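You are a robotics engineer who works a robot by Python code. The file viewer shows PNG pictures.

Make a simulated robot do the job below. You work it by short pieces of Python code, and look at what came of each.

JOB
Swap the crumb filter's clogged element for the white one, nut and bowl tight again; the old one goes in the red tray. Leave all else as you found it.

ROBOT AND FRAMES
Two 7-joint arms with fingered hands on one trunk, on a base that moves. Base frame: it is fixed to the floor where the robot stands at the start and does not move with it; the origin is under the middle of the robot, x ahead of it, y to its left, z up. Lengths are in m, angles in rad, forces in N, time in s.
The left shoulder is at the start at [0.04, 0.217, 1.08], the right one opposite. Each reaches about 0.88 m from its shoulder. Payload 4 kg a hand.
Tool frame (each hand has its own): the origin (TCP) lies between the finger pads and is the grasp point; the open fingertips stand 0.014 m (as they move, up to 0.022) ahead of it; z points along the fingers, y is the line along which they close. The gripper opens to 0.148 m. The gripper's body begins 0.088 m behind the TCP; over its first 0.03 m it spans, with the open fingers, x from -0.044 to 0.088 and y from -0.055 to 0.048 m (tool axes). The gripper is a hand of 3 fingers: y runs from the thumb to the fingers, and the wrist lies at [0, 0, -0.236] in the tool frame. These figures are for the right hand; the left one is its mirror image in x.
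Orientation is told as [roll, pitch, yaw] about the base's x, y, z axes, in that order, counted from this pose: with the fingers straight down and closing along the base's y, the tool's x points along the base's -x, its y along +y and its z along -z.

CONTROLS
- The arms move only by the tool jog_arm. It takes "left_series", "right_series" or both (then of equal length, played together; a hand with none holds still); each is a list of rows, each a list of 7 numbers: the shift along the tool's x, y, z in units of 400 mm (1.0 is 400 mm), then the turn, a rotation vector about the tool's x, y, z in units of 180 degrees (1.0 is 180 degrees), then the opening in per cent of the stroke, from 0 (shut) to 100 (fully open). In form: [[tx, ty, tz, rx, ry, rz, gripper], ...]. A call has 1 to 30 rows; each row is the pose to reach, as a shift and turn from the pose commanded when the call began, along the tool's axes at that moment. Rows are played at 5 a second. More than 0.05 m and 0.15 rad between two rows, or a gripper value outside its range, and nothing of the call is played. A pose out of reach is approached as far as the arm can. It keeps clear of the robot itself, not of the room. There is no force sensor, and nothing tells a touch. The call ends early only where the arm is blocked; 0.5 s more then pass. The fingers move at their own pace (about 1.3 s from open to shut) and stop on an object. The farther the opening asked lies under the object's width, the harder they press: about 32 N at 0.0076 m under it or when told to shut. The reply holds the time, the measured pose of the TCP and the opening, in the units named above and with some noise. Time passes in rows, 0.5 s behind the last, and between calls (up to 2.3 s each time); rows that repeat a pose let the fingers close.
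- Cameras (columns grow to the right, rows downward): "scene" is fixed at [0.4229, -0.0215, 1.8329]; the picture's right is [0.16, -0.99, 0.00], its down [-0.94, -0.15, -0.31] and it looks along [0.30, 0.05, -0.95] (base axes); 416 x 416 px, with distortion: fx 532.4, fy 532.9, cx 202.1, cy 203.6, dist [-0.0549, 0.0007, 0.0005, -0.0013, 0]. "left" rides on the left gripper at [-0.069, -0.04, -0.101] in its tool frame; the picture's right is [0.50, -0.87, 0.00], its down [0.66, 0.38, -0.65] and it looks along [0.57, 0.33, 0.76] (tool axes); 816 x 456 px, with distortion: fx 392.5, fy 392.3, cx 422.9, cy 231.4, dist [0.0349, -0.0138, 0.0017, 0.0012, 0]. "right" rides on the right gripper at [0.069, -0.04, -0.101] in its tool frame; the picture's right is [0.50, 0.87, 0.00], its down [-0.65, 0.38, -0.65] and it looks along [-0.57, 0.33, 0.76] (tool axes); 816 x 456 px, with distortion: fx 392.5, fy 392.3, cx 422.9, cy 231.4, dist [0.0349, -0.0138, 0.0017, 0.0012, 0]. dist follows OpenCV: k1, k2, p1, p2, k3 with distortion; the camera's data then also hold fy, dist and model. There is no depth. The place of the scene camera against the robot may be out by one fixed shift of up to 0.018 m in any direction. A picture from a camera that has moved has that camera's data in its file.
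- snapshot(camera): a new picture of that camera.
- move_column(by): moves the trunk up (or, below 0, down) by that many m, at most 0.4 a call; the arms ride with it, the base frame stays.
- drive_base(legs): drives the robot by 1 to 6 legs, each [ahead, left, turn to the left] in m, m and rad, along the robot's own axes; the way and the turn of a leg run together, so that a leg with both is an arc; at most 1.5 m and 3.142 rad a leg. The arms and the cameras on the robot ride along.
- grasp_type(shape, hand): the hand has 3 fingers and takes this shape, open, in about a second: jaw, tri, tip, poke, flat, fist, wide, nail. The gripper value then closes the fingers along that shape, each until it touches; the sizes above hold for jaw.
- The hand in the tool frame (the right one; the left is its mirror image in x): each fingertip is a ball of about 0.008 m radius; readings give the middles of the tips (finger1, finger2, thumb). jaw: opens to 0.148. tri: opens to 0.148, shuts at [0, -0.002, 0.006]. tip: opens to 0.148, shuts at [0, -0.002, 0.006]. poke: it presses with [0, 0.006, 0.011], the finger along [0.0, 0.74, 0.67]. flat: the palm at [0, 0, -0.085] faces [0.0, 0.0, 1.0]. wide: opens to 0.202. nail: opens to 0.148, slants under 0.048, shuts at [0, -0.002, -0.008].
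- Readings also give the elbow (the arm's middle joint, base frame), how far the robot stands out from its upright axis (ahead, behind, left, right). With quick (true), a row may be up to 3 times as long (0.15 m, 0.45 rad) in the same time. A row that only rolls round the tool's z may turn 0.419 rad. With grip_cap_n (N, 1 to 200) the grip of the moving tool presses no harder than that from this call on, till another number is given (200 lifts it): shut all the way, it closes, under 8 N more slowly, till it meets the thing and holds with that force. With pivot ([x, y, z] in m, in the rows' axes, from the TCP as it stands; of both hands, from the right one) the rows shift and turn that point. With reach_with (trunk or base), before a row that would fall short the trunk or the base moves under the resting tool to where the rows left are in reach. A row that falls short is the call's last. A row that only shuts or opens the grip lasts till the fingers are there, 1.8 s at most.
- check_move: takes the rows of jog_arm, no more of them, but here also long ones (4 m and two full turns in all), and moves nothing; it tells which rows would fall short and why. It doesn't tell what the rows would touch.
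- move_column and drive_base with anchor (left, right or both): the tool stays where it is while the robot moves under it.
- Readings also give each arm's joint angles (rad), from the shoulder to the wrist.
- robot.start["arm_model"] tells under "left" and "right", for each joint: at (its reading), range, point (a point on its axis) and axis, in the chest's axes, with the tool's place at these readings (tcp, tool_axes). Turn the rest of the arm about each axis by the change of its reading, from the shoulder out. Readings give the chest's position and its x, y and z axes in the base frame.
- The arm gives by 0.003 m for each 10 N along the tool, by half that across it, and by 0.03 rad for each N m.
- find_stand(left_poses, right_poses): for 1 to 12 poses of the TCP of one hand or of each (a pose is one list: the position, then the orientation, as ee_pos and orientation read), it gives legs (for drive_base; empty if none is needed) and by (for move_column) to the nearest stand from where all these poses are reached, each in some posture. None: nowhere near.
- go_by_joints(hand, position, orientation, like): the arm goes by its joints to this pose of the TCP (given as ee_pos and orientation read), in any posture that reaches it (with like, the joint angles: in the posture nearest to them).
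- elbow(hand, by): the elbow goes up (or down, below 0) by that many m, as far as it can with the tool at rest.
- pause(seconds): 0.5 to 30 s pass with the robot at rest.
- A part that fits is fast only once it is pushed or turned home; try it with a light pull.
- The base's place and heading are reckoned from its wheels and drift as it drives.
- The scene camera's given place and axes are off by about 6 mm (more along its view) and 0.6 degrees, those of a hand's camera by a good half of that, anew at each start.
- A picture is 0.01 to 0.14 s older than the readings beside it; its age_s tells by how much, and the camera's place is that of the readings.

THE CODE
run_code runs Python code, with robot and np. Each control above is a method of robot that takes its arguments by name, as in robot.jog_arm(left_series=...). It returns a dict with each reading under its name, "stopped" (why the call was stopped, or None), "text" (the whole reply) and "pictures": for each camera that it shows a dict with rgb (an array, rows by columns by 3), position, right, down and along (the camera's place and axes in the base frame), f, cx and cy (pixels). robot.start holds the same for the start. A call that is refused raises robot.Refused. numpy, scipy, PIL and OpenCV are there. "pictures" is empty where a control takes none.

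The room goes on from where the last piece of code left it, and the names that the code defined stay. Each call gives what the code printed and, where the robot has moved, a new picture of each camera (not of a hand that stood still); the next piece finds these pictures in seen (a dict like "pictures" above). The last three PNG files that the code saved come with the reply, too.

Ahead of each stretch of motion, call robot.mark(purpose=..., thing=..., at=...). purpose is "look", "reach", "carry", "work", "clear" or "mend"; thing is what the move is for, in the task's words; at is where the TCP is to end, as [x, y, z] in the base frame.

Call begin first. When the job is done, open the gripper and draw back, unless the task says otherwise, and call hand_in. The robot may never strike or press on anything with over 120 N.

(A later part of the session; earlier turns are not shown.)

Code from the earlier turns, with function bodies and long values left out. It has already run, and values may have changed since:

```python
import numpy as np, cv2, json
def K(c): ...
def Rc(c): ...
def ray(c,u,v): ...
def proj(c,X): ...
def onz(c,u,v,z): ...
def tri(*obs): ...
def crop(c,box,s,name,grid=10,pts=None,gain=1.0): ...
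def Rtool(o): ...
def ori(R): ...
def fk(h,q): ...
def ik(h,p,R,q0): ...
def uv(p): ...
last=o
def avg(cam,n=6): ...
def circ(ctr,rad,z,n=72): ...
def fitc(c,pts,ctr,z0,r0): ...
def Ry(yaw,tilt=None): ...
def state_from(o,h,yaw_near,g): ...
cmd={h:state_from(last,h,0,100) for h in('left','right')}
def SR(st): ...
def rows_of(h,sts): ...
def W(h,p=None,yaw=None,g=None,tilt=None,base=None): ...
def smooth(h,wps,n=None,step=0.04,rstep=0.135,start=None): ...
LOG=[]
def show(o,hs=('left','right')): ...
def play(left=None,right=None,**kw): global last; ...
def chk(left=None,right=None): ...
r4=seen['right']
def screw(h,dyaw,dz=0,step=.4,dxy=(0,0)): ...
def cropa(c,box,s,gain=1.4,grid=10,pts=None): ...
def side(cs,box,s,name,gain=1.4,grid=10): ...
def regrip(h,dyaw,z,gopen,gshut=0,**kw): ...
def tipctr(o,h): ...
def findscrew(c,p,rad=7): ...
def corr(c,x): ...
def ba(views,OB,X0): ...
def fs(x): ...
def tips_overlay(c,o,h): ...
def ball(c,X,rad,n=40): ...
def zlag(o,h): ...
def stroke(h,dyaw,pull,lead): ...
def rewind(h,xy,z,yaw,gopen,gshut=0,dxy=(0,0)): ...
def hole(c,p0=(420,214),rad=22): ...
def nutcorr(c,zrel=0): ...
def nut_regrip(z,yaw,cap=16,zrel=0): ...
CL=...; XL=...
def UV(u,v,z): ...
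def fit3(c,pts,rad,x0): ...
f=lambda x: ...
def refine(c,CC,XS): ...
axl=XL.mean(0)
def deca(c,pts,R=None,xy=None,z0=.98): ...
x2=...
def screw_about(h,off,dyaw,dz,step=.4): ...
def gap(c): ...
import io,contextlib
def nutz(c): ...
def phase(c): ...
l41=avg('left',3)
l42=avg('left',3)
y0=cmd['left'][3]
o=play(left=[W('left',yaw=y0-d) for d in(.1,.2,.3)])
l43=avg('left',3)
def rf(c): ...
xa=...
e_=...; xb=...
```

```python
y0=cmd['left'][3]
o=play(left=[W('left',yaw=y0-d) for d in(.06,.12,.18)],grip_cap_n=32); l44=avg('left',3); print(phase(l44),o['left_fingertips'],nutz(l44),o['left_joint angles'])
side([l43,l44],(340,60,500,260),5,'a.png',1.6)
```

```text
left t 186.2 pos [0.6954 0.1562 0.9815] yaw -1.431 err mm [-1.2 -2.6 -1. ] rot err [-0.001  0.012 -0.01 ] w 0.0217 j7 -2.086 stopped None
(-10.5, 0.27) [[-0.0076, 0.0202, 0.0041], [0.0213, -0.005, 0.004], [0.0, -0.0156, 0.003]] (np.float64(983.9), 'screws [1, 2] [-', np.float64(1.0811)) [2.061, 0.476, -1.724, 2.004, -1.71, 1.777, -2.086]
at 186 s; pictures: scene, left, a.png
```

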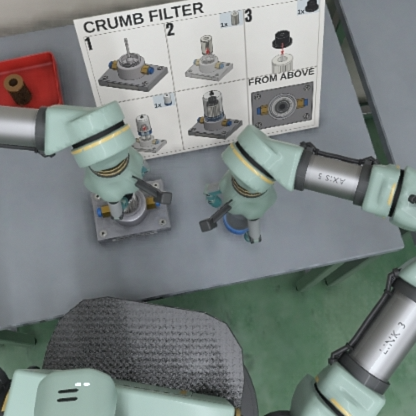

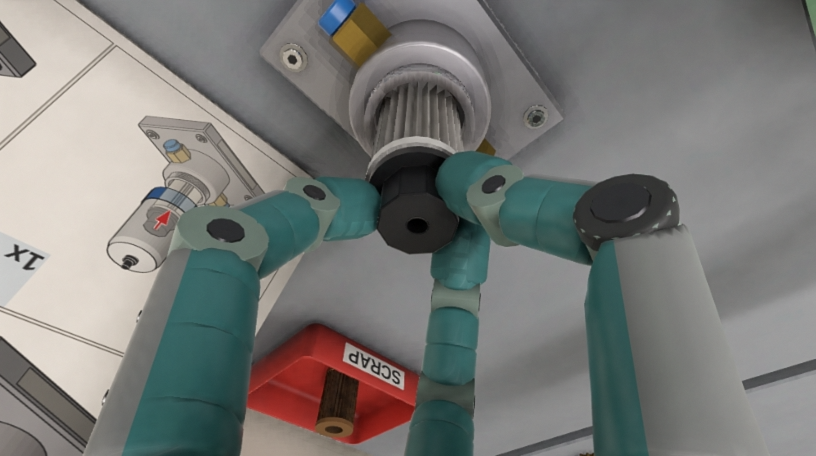

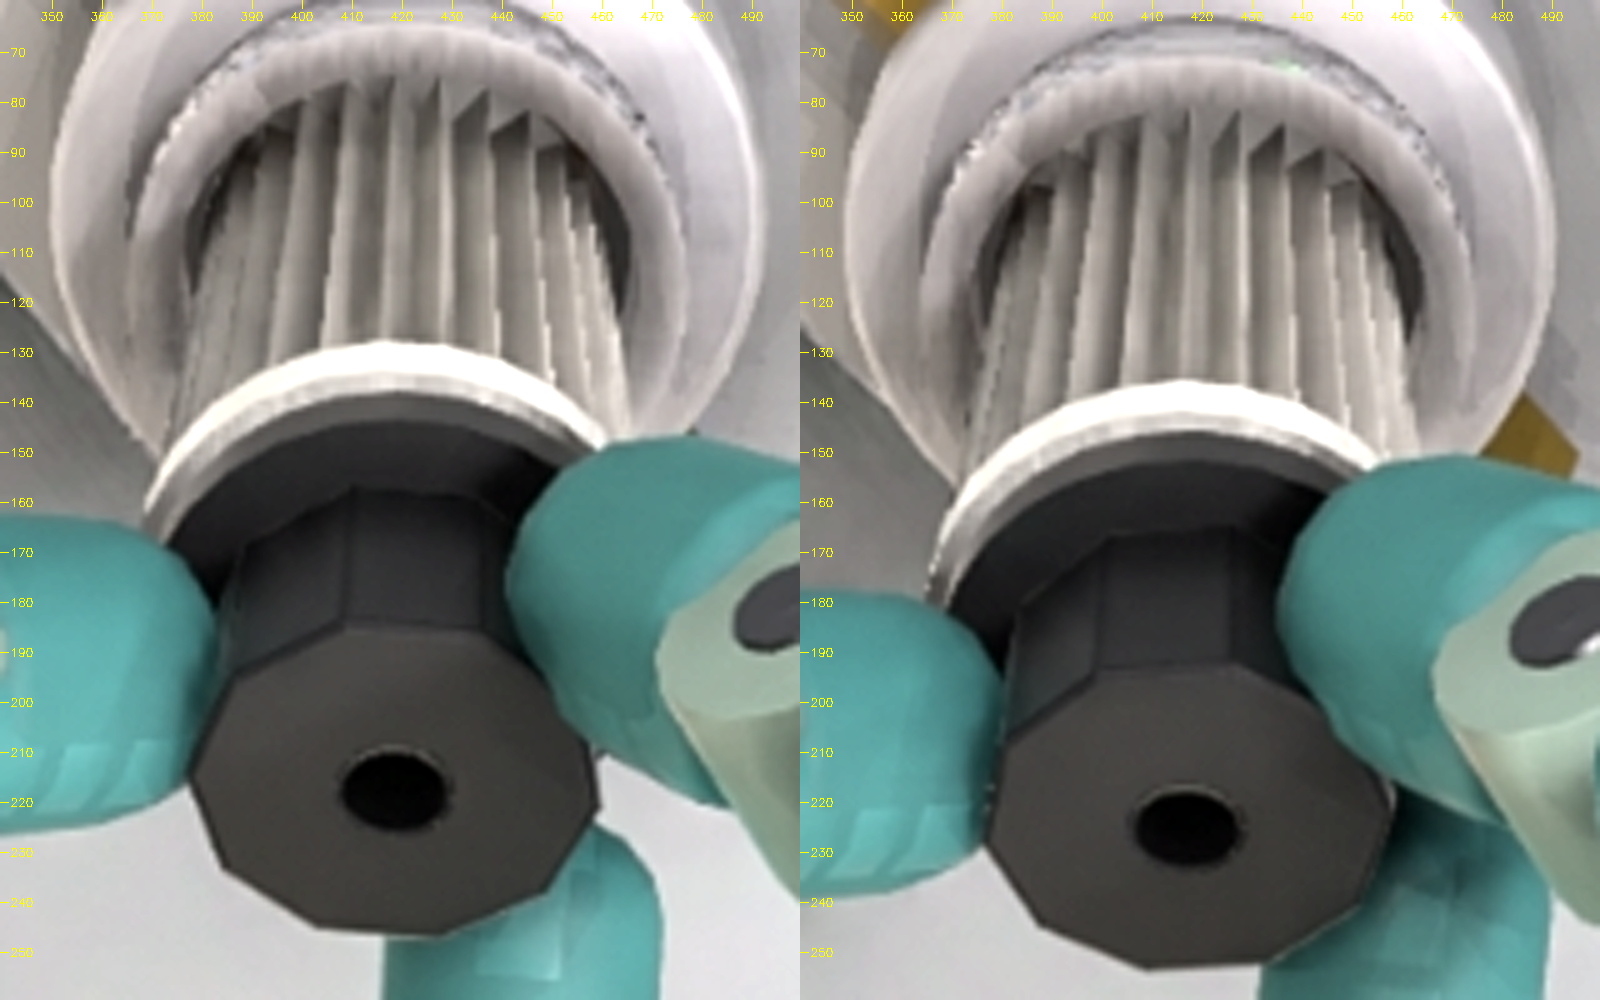

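```python
play(left=[W('left',[*cmd['left'][:2],.9835],g=28)])
o=play(left=[W('left',yaw=cmd['left'][3]+d) for d in(.15,.35,.5)])
l45=avg('left',4); d=nutcorr(l45,-.0003); print(hole(l45),d,phase(l45))
p=cmd['left'][:3]+[*d,0]
o=play(left=([W('left',p)] if np.linalg.norm(d)>.0007 else [])+[W('left',p,g=0)],grip_cap_n=16); print(tipctr(o,'left'),o['left_fingertips'])
l46=avg('left',4)
y0=cmd['left'][3]
o=play(left=[W('left',yaw=y0-d) for d in(.1,.2,.3,.36)]); l47=avg('left',4); print(phase(l46),phase(l47),o['left_fingertips'],nutz(l47))
side([l46,l47],(340,60,500,260),5,'a.png',1.6)
```

```text
left t 186.9 pos [0.6945 0.161  0.9826] yaw -1.428 err mm [-2.1  2.2 -0.9] rot err [ 0.002  0.007 -0.006] w 0.0389 j7 -2.096 stopped None
left t 188.2 pos [0.6954 0.1583 0.9835] yaw -0.926 err mm [-1.2 -0.5  0. ] rot err [ 0.004  0.006 -0.001] w 0.0399 j7 -1.602 stopped None
(array([416.92748092, 213.16030534]), np.int32(262)) [ 0.00129683 -0.00028662] (-5.7, 0.27)
left t 189.5 pos [0.6955 0.1586 0.9835] yaw -0.926 err mm [-2.4  0.1  0. ] rot err [0.004 0.007 0.   ] w 0.0196 j7 -1.607 stopped None
(array([0.00022381, 0.00079697, 0.00596667]), np.float64(0.018497127840431716), array([0.696     , 0.15930082, 0.97753802])) [[-0.0165, 0.0087, 0.0058], [0.0169, 0.0088, 0.0064], [0.0003, -0.0177, 0.0057]]
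left t 190.9 pos [0.6964 0.1589 0.9833] yaw -1.286 err mm [-1.5  0.4 -0.2] rot err [ 0.004  0.005 -0.007] w 0.0192 j7 -1.955 stopped None
(-3.7, 0.28) (8.8, 0.26) [[-0.0144, 0.0119, 0.0066], [0.0176, 0.0066, 0.0058], [0.0003, -0.0177, 0.0057]] (np.float64(984.4), 'screws [1, 2] [ ', np.float64(1.0828))
at 191 s; pictures: scene, left, a.png
```

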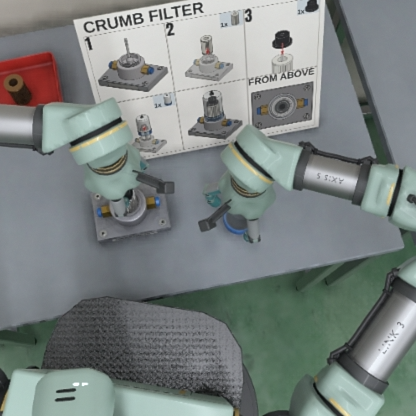

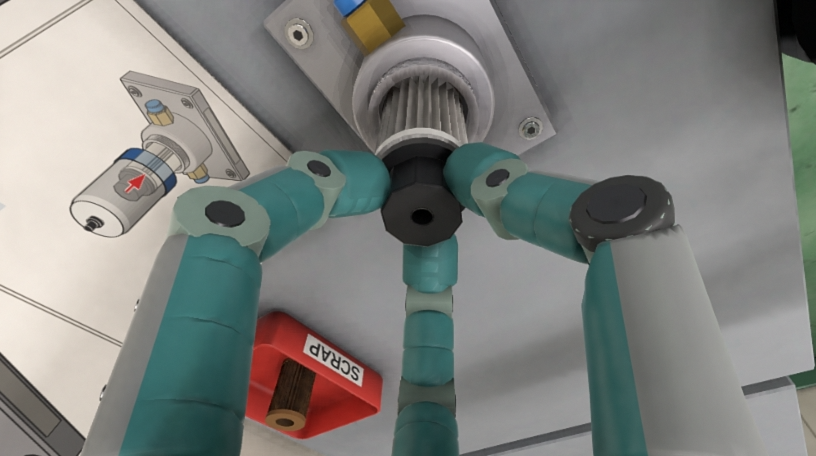

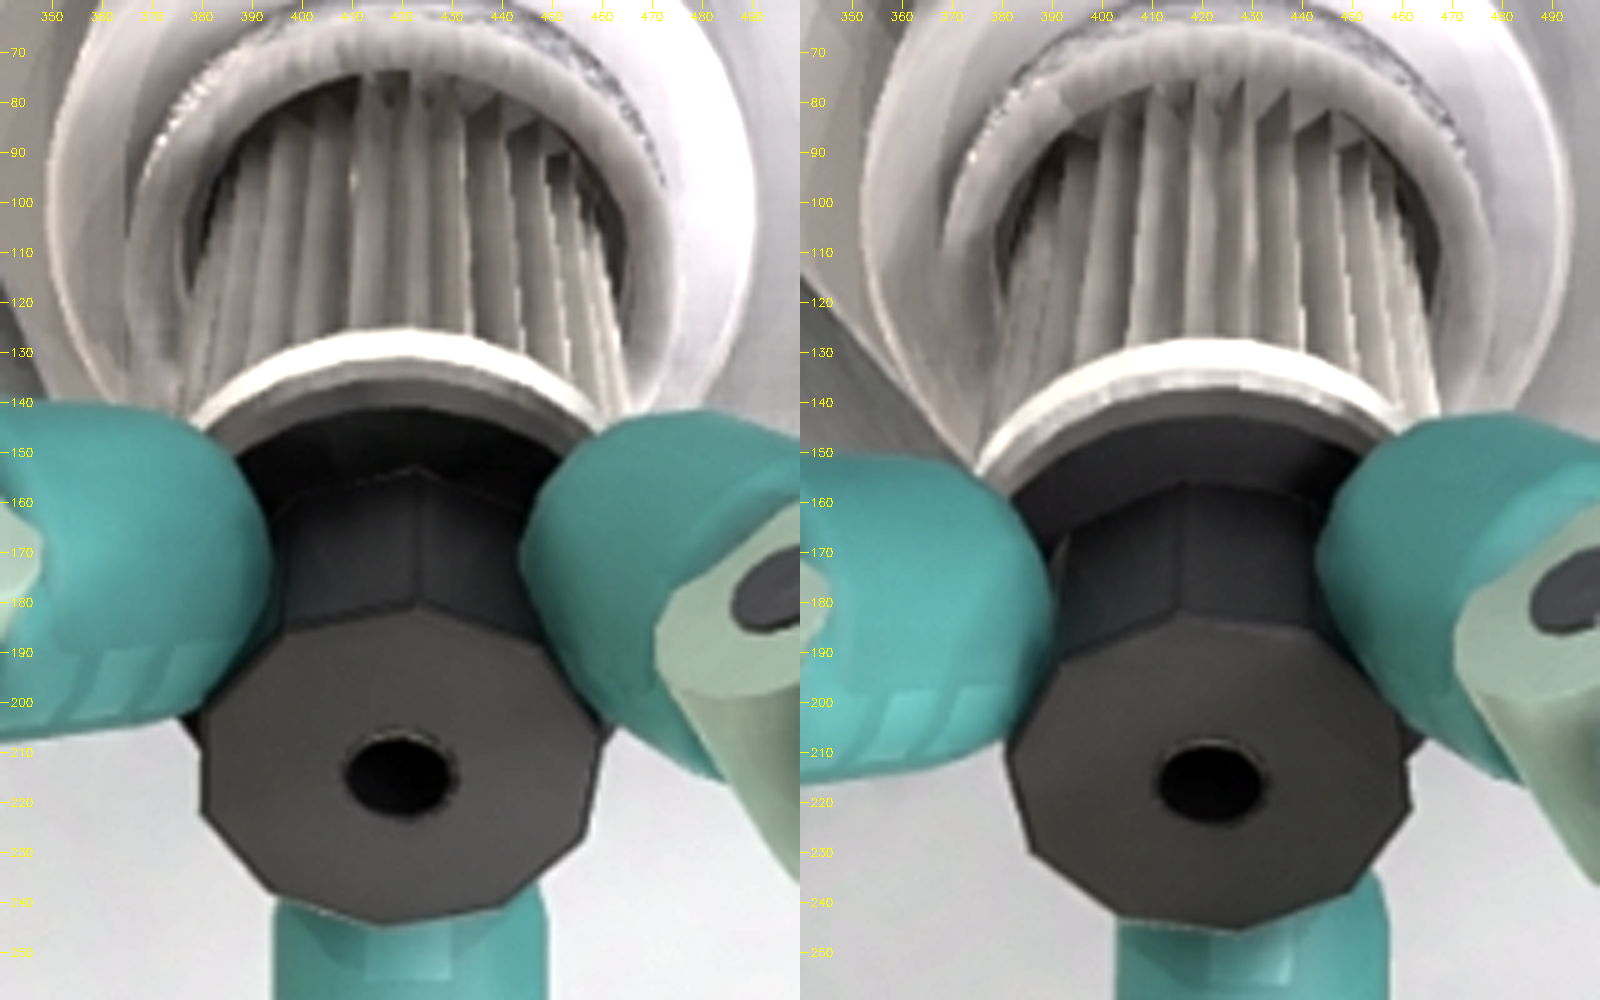

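```python
y0=cmd['left'][3]
o=play(left=[W('left',yaw=y0-d) for d in(.1,.2,.3)]); l48=avg('left',4); print(phase(l48),o['left_fingertips'],nutz(l48))
side([l47,l48],(340,60,500,260),5,'a.png',1.6)
```

```text
left t 192.1 pos [0.6978 0.1568 0.9825] yaw -1.590 err mm [-0.1 -1.7 -1. ] rot err [-0.     0.005 -0.008] w 0.0191 j7 -2.255 stopped None
(13.7, 0.28) [[-0.0163, -0.0015, 0.0019], [0.0143, 0.0137, 0.007], [0.0003, -0.0177, 0.0057]] (np.float64(983.9), 'screws [1, 2] [ ', np.float64(1.0835))
at 192 s; pictures: scene, left, a.png
```

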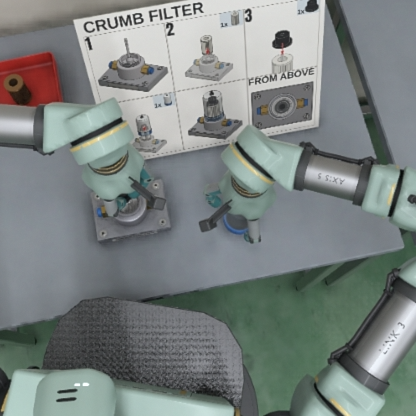

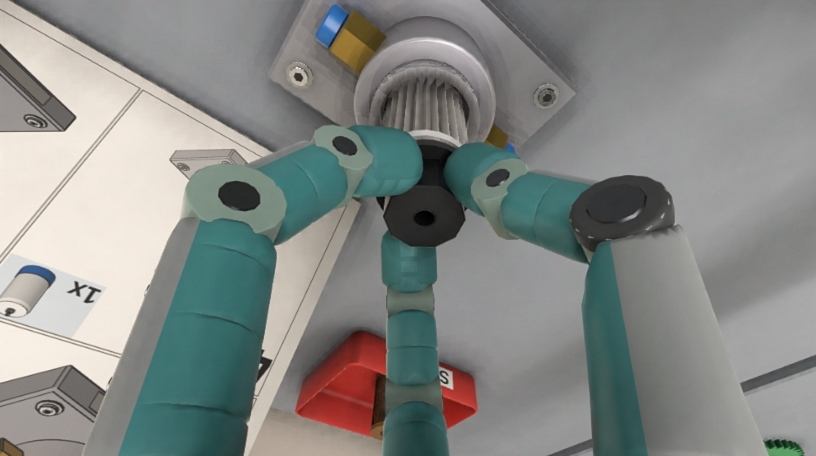

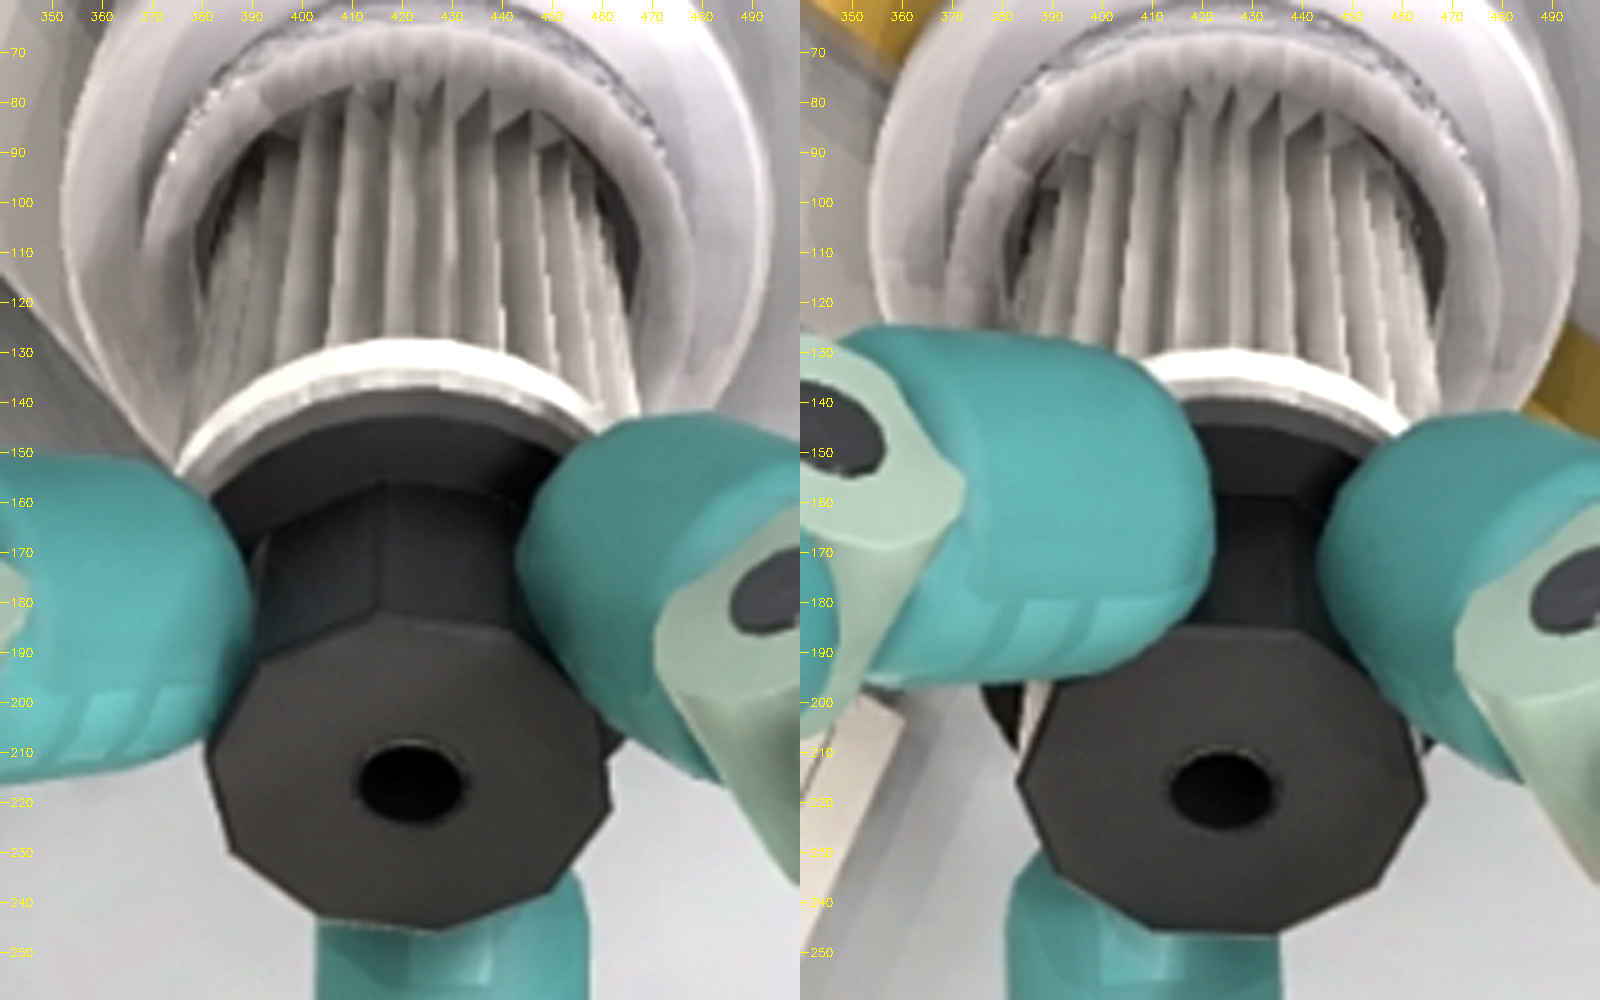

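```python
def wphase(c):
    fw=c['along']; return round((np.degrees(np.arctan2(fw[1],fw[0]))+phase(c)[0])%36,1)
print([(n_,wphase(globals()[n_])) for n_ in 'l2 l3 l37 l38 l39 l40 l41 l42 l43 l44 l45 l46 l47 l48'.split()])
play(left=[W('left',g=28)])
o=play(left=[W('left',yaw=cmd['left'][3]+d) for d in(.15,.3,.42)])
l49=avg('left',4); d=nutcorr(l49,-.0003); print(hole(l49),d,wphase(l49),nutz(l49))
side([l45,l49],(340,60,500,260),5,'a.png',1.6)
```

```text
[('l2', np.float64(19.6)), ('l3', np.float64(20.8)), ('l37', np.float64(12.2)), ('l38', np.float64(4.7)), ('l39', np.float64(19.7)), ('l40', np.float64(9.4)), ('l41', np.float64(28.9)), ('l42', np.float64(19.0)), ('l43', np.float64(18.7)), ('l44', np.float64(21.1)), ('l45', np.float64(19.2)), ('l46', np.float64(21.0)), ('l47', np.float64(12.6)), ('l48', np.float64(0.4))]
left t 193.3 pos [0.6974 0.1595 0.9838] yaw -1.594 err mm [-0.5  1.   0.3] rot err [-0.004  0.005 -0.007] w 0.0411 j7 -2.264 stopped None
left t 194.4 pos [0.6978 0.1595 0.9843] yaw -1.167 err mm [-0.1  1.   0.8] rot err [ 0.003  0.007 -0.002] w 0.0411 j7 -1.848 stopped None
(array([422.34210526, 213.69172932]), np.int32(266)) [-0.00052164 -0.00015402] 1.7 (np.float64(985.0), 'screws [2] [-0.0', np.float64(1.084))
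at 194 s; pictures: scene, left, a.png
```

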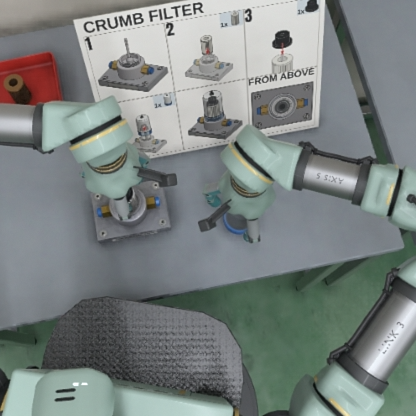

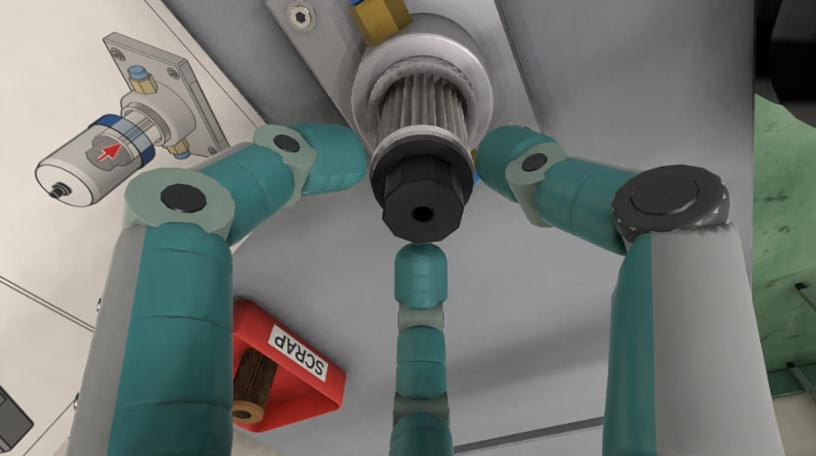

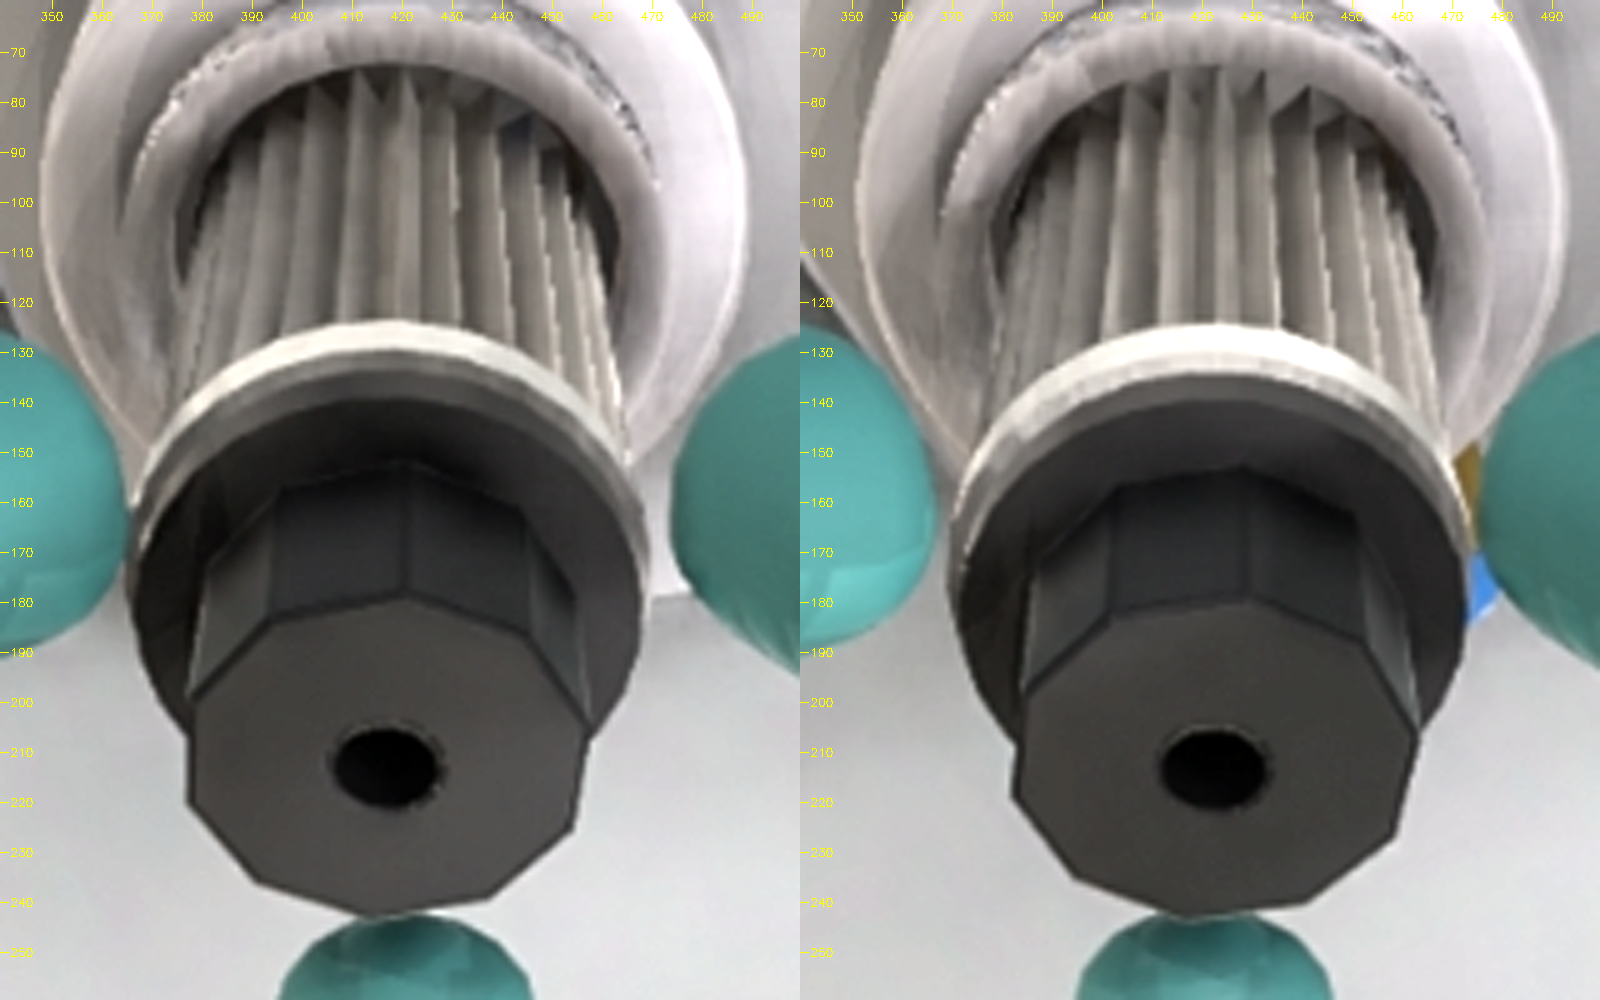

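```python
o=play(left=[W('left',[*cmd['left'][:2],.983]),W('left',[*cmd['left'][:2],.983],g=0)][1:],grip_cap_n=16); print(tipctr(o,'left'),o['left_fingertips'])
l50=avg('left',4); print(phase(l50),wphase(l50))
y0=cmd['left'][3]
o=play(left=[W('left',yaw=y0-d) for d in(.1,.2,.28)]); l51=avg('left',4); print(phase(l51),wphase(l51),o['left_fingertips'],nutz(l51))
side([l50,l51],(340,60,500,260),5,'a.png',1.6)
```

```text
left t 195.9 pos [0.696  0.1577 0.9818] yaw -1.171 err mm [-1.9 -0.8 -1.2] rot err [-0.001  0.006 -0.002] w 0.0197 j7 -1.85 stopped None
(array([-0.00029622,  0.00041871,  0.00583333]), np.float64(0.018519751632883084), array([0.69651113, 0.15762605, 0.97596698])) [[-0.0157, 0.0107, 0.0062], [0.0159, 0.0094, 0.006], [-0.0001, -0.0181, 0.0053]]
(-8.3, 0.27) 2.7
left t 197.1 pos [0.6963 0.1577 0.9826] yaw -1.446 err mm [-1.6 -0.8 -0.4] rot err [ 0.004  0.008 -0.007] w 0.0191 j7 -2.119 stopped None
(10.5, 0.28) 5.6 [[-0.0147, 0.0129, 0.0056], [0.018, 0.0065, 0.0061], [-0.0001, -0.0181, 0.0053]] (np.float64(984.0), 'screws [1, 2] [ ', np.float64(1.0827))
at 197 s; pictures: scene, left, a.png
```

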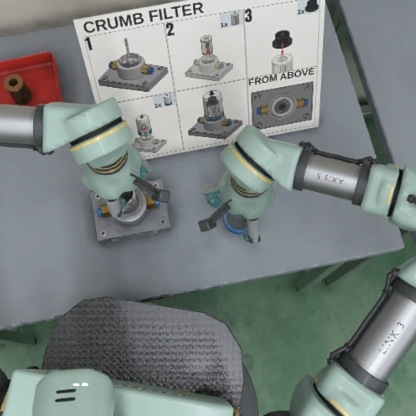

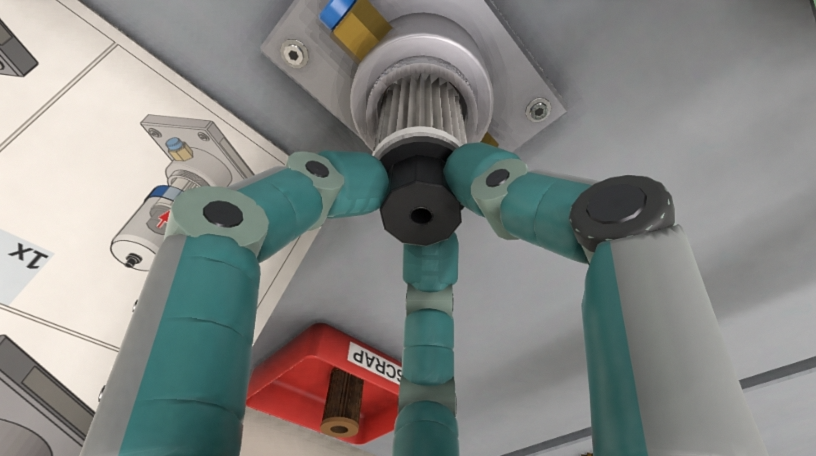

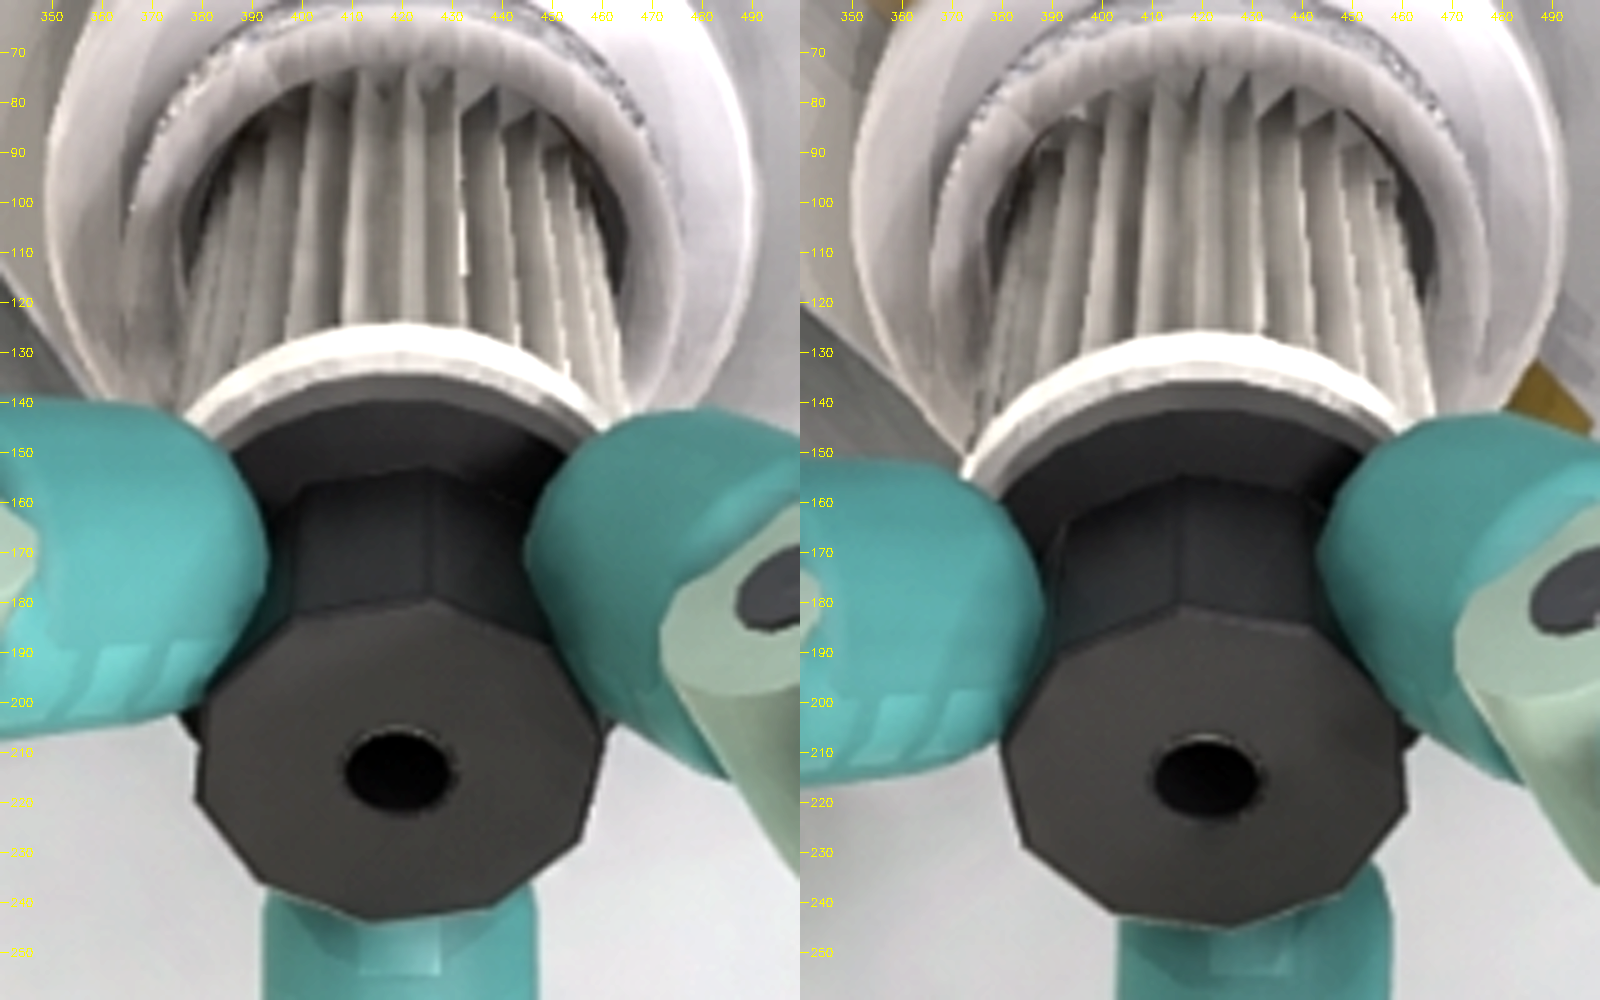

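```python
y0=cmd['left'][3]
o=play(left=[W('left',yaw=y0-d) for d in(.07,.14)]); l52=avg('left',4); print(phase(l52),wphase(l52),o['left_fingertips'],nutz(l52))
side([l51,l52],(340,60,500,260),5,'a.png',1.6)
```

```text
left t 198.2 pos [0.697  0.1583 0.9835] yaw -1.582 err mm [-0.9 -0.2  0.5] rot err [ 0.008  0.006 -0.013] w 0.0191 j7 -2.248 stopped None
(15.8, 0.25) 2.7 [[-0.013, 0.0131, 0.0059], [0.0144, 0.0117, 0.0062], [-0.0001, -0.0181, 0.0053]] (np.float64(983.7), 'screws [1, 2] [ ', np.float64(1.0822))
at 198 s; pictures: scene, left, a.png
```

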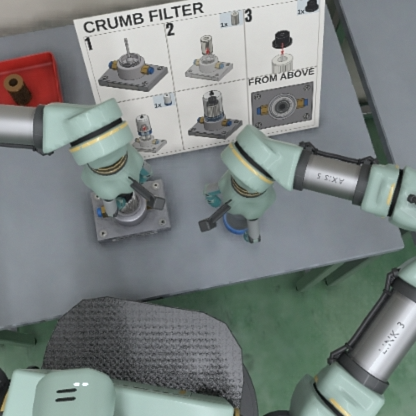

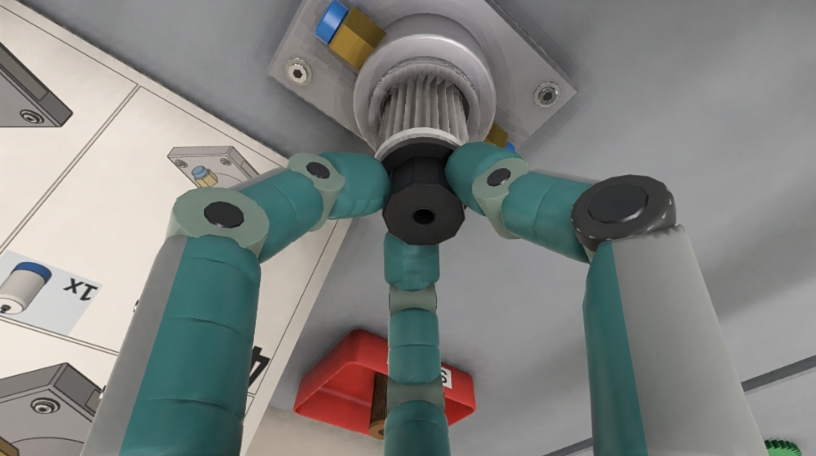

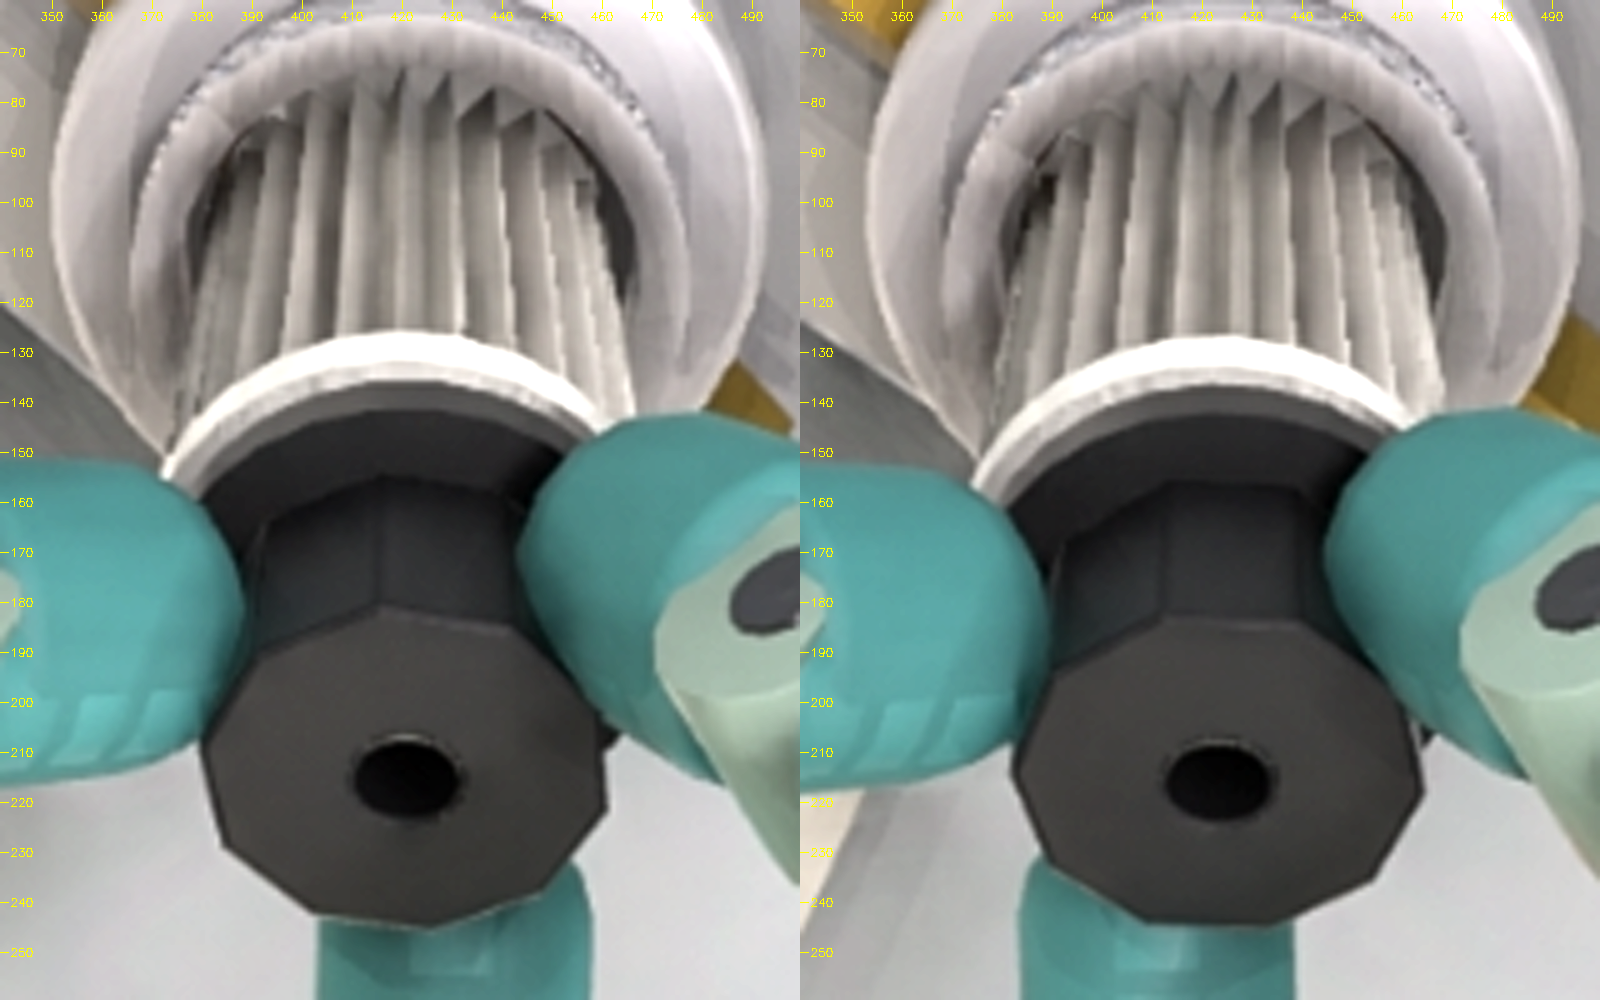

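```python
r28=avg('right',4)
side([r4,r28],(345,40,515,345),4,'a.png',1.5)
print(last['right_ee_pos'],r28['position'],cmd['right'])
```

```text
[0.7175, -0.0495, 0.9176] [ 0.6553 -0.0021  1.0185] [ 7.172e-01 -4.680e-02  9.165e-01  5.100e+00  0.000e+00  0.000e+00
  5.500e+01]
at 198 s; pictures: a.png
```

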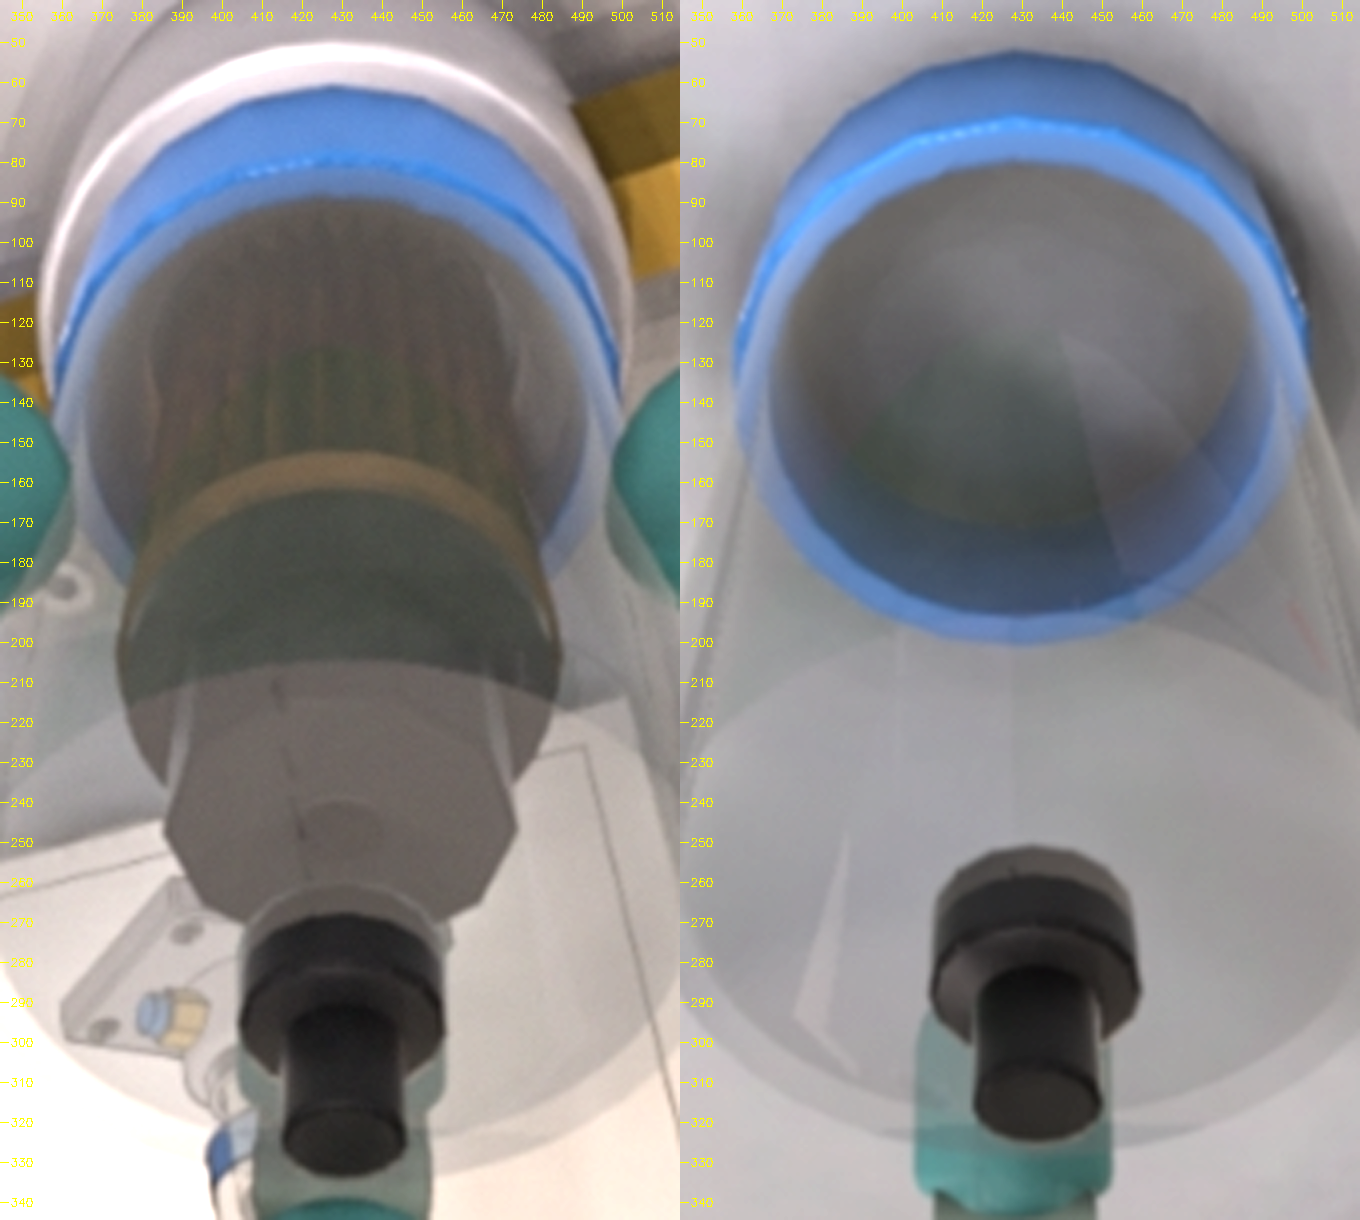

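```python
robot.mark(purpose="clear",thing="nut",at=[.64,.41,1.10])
play(left=[W('left',g=34)])
c0=cmd['left'].copy()
Ll=smooth('left',[W('left',[*c0[:2],1.02],g=45),W('left',[.68,.25,1.075],-1.3,70),W('left',[.64,.41,1.10],-.8,100)],step=.036)
pr=cmd['right'][:3]+[-.002,.0027,-.0005]
Rr=[W('right',pr)]*4+[W('right',pr,g=0)]*(len(Ll)-4)
o=play(Ll,Rr,grip_cap_n=200); print(tipctr(o,'right'),o['right_fingertips'])
r29=avg('right',4)
side([r4,r29],(345,40,515,345),4,'a.png',1.5)
```

```text
left t 199.5 pos [0.6976 0.1589 0.9829] yaw -1.592 err mm [-0.3  0.4 -0.1] rot err [-0.002  0.005 -0.011] w 0.0507 j7 -2.26 stopped None
left t 202.8 pos [0.6391 0.4118 1.1019] yaw -0.803 err mm [-0.9  1.8  1.9] rot err [-0.003  0.007 -0.007] w 0.1474 j7 -2.391 stopped None
right t 202.8 pos [ 0.7156 -0.0444  0.9162] yaw 5.099 err mm [ 0.4 -0.3  0.2] rot err [-0.001 -0.     0.001] w 0.0551 j7 -2.623 stopped None
(array([-0.00148224, -0.00058983,  0.00513333]), np.float64(0.03376267455894011), array([ 0.71560812, -0.04599717,  0.91106726])) [[0.0282, 0.0155, 0.0049], [-0.0296, 0.0181, 0.0053], [0.0004, -0.0343, 0.0052]]
at 203 s; pictures: scene, right, left, a.png
```

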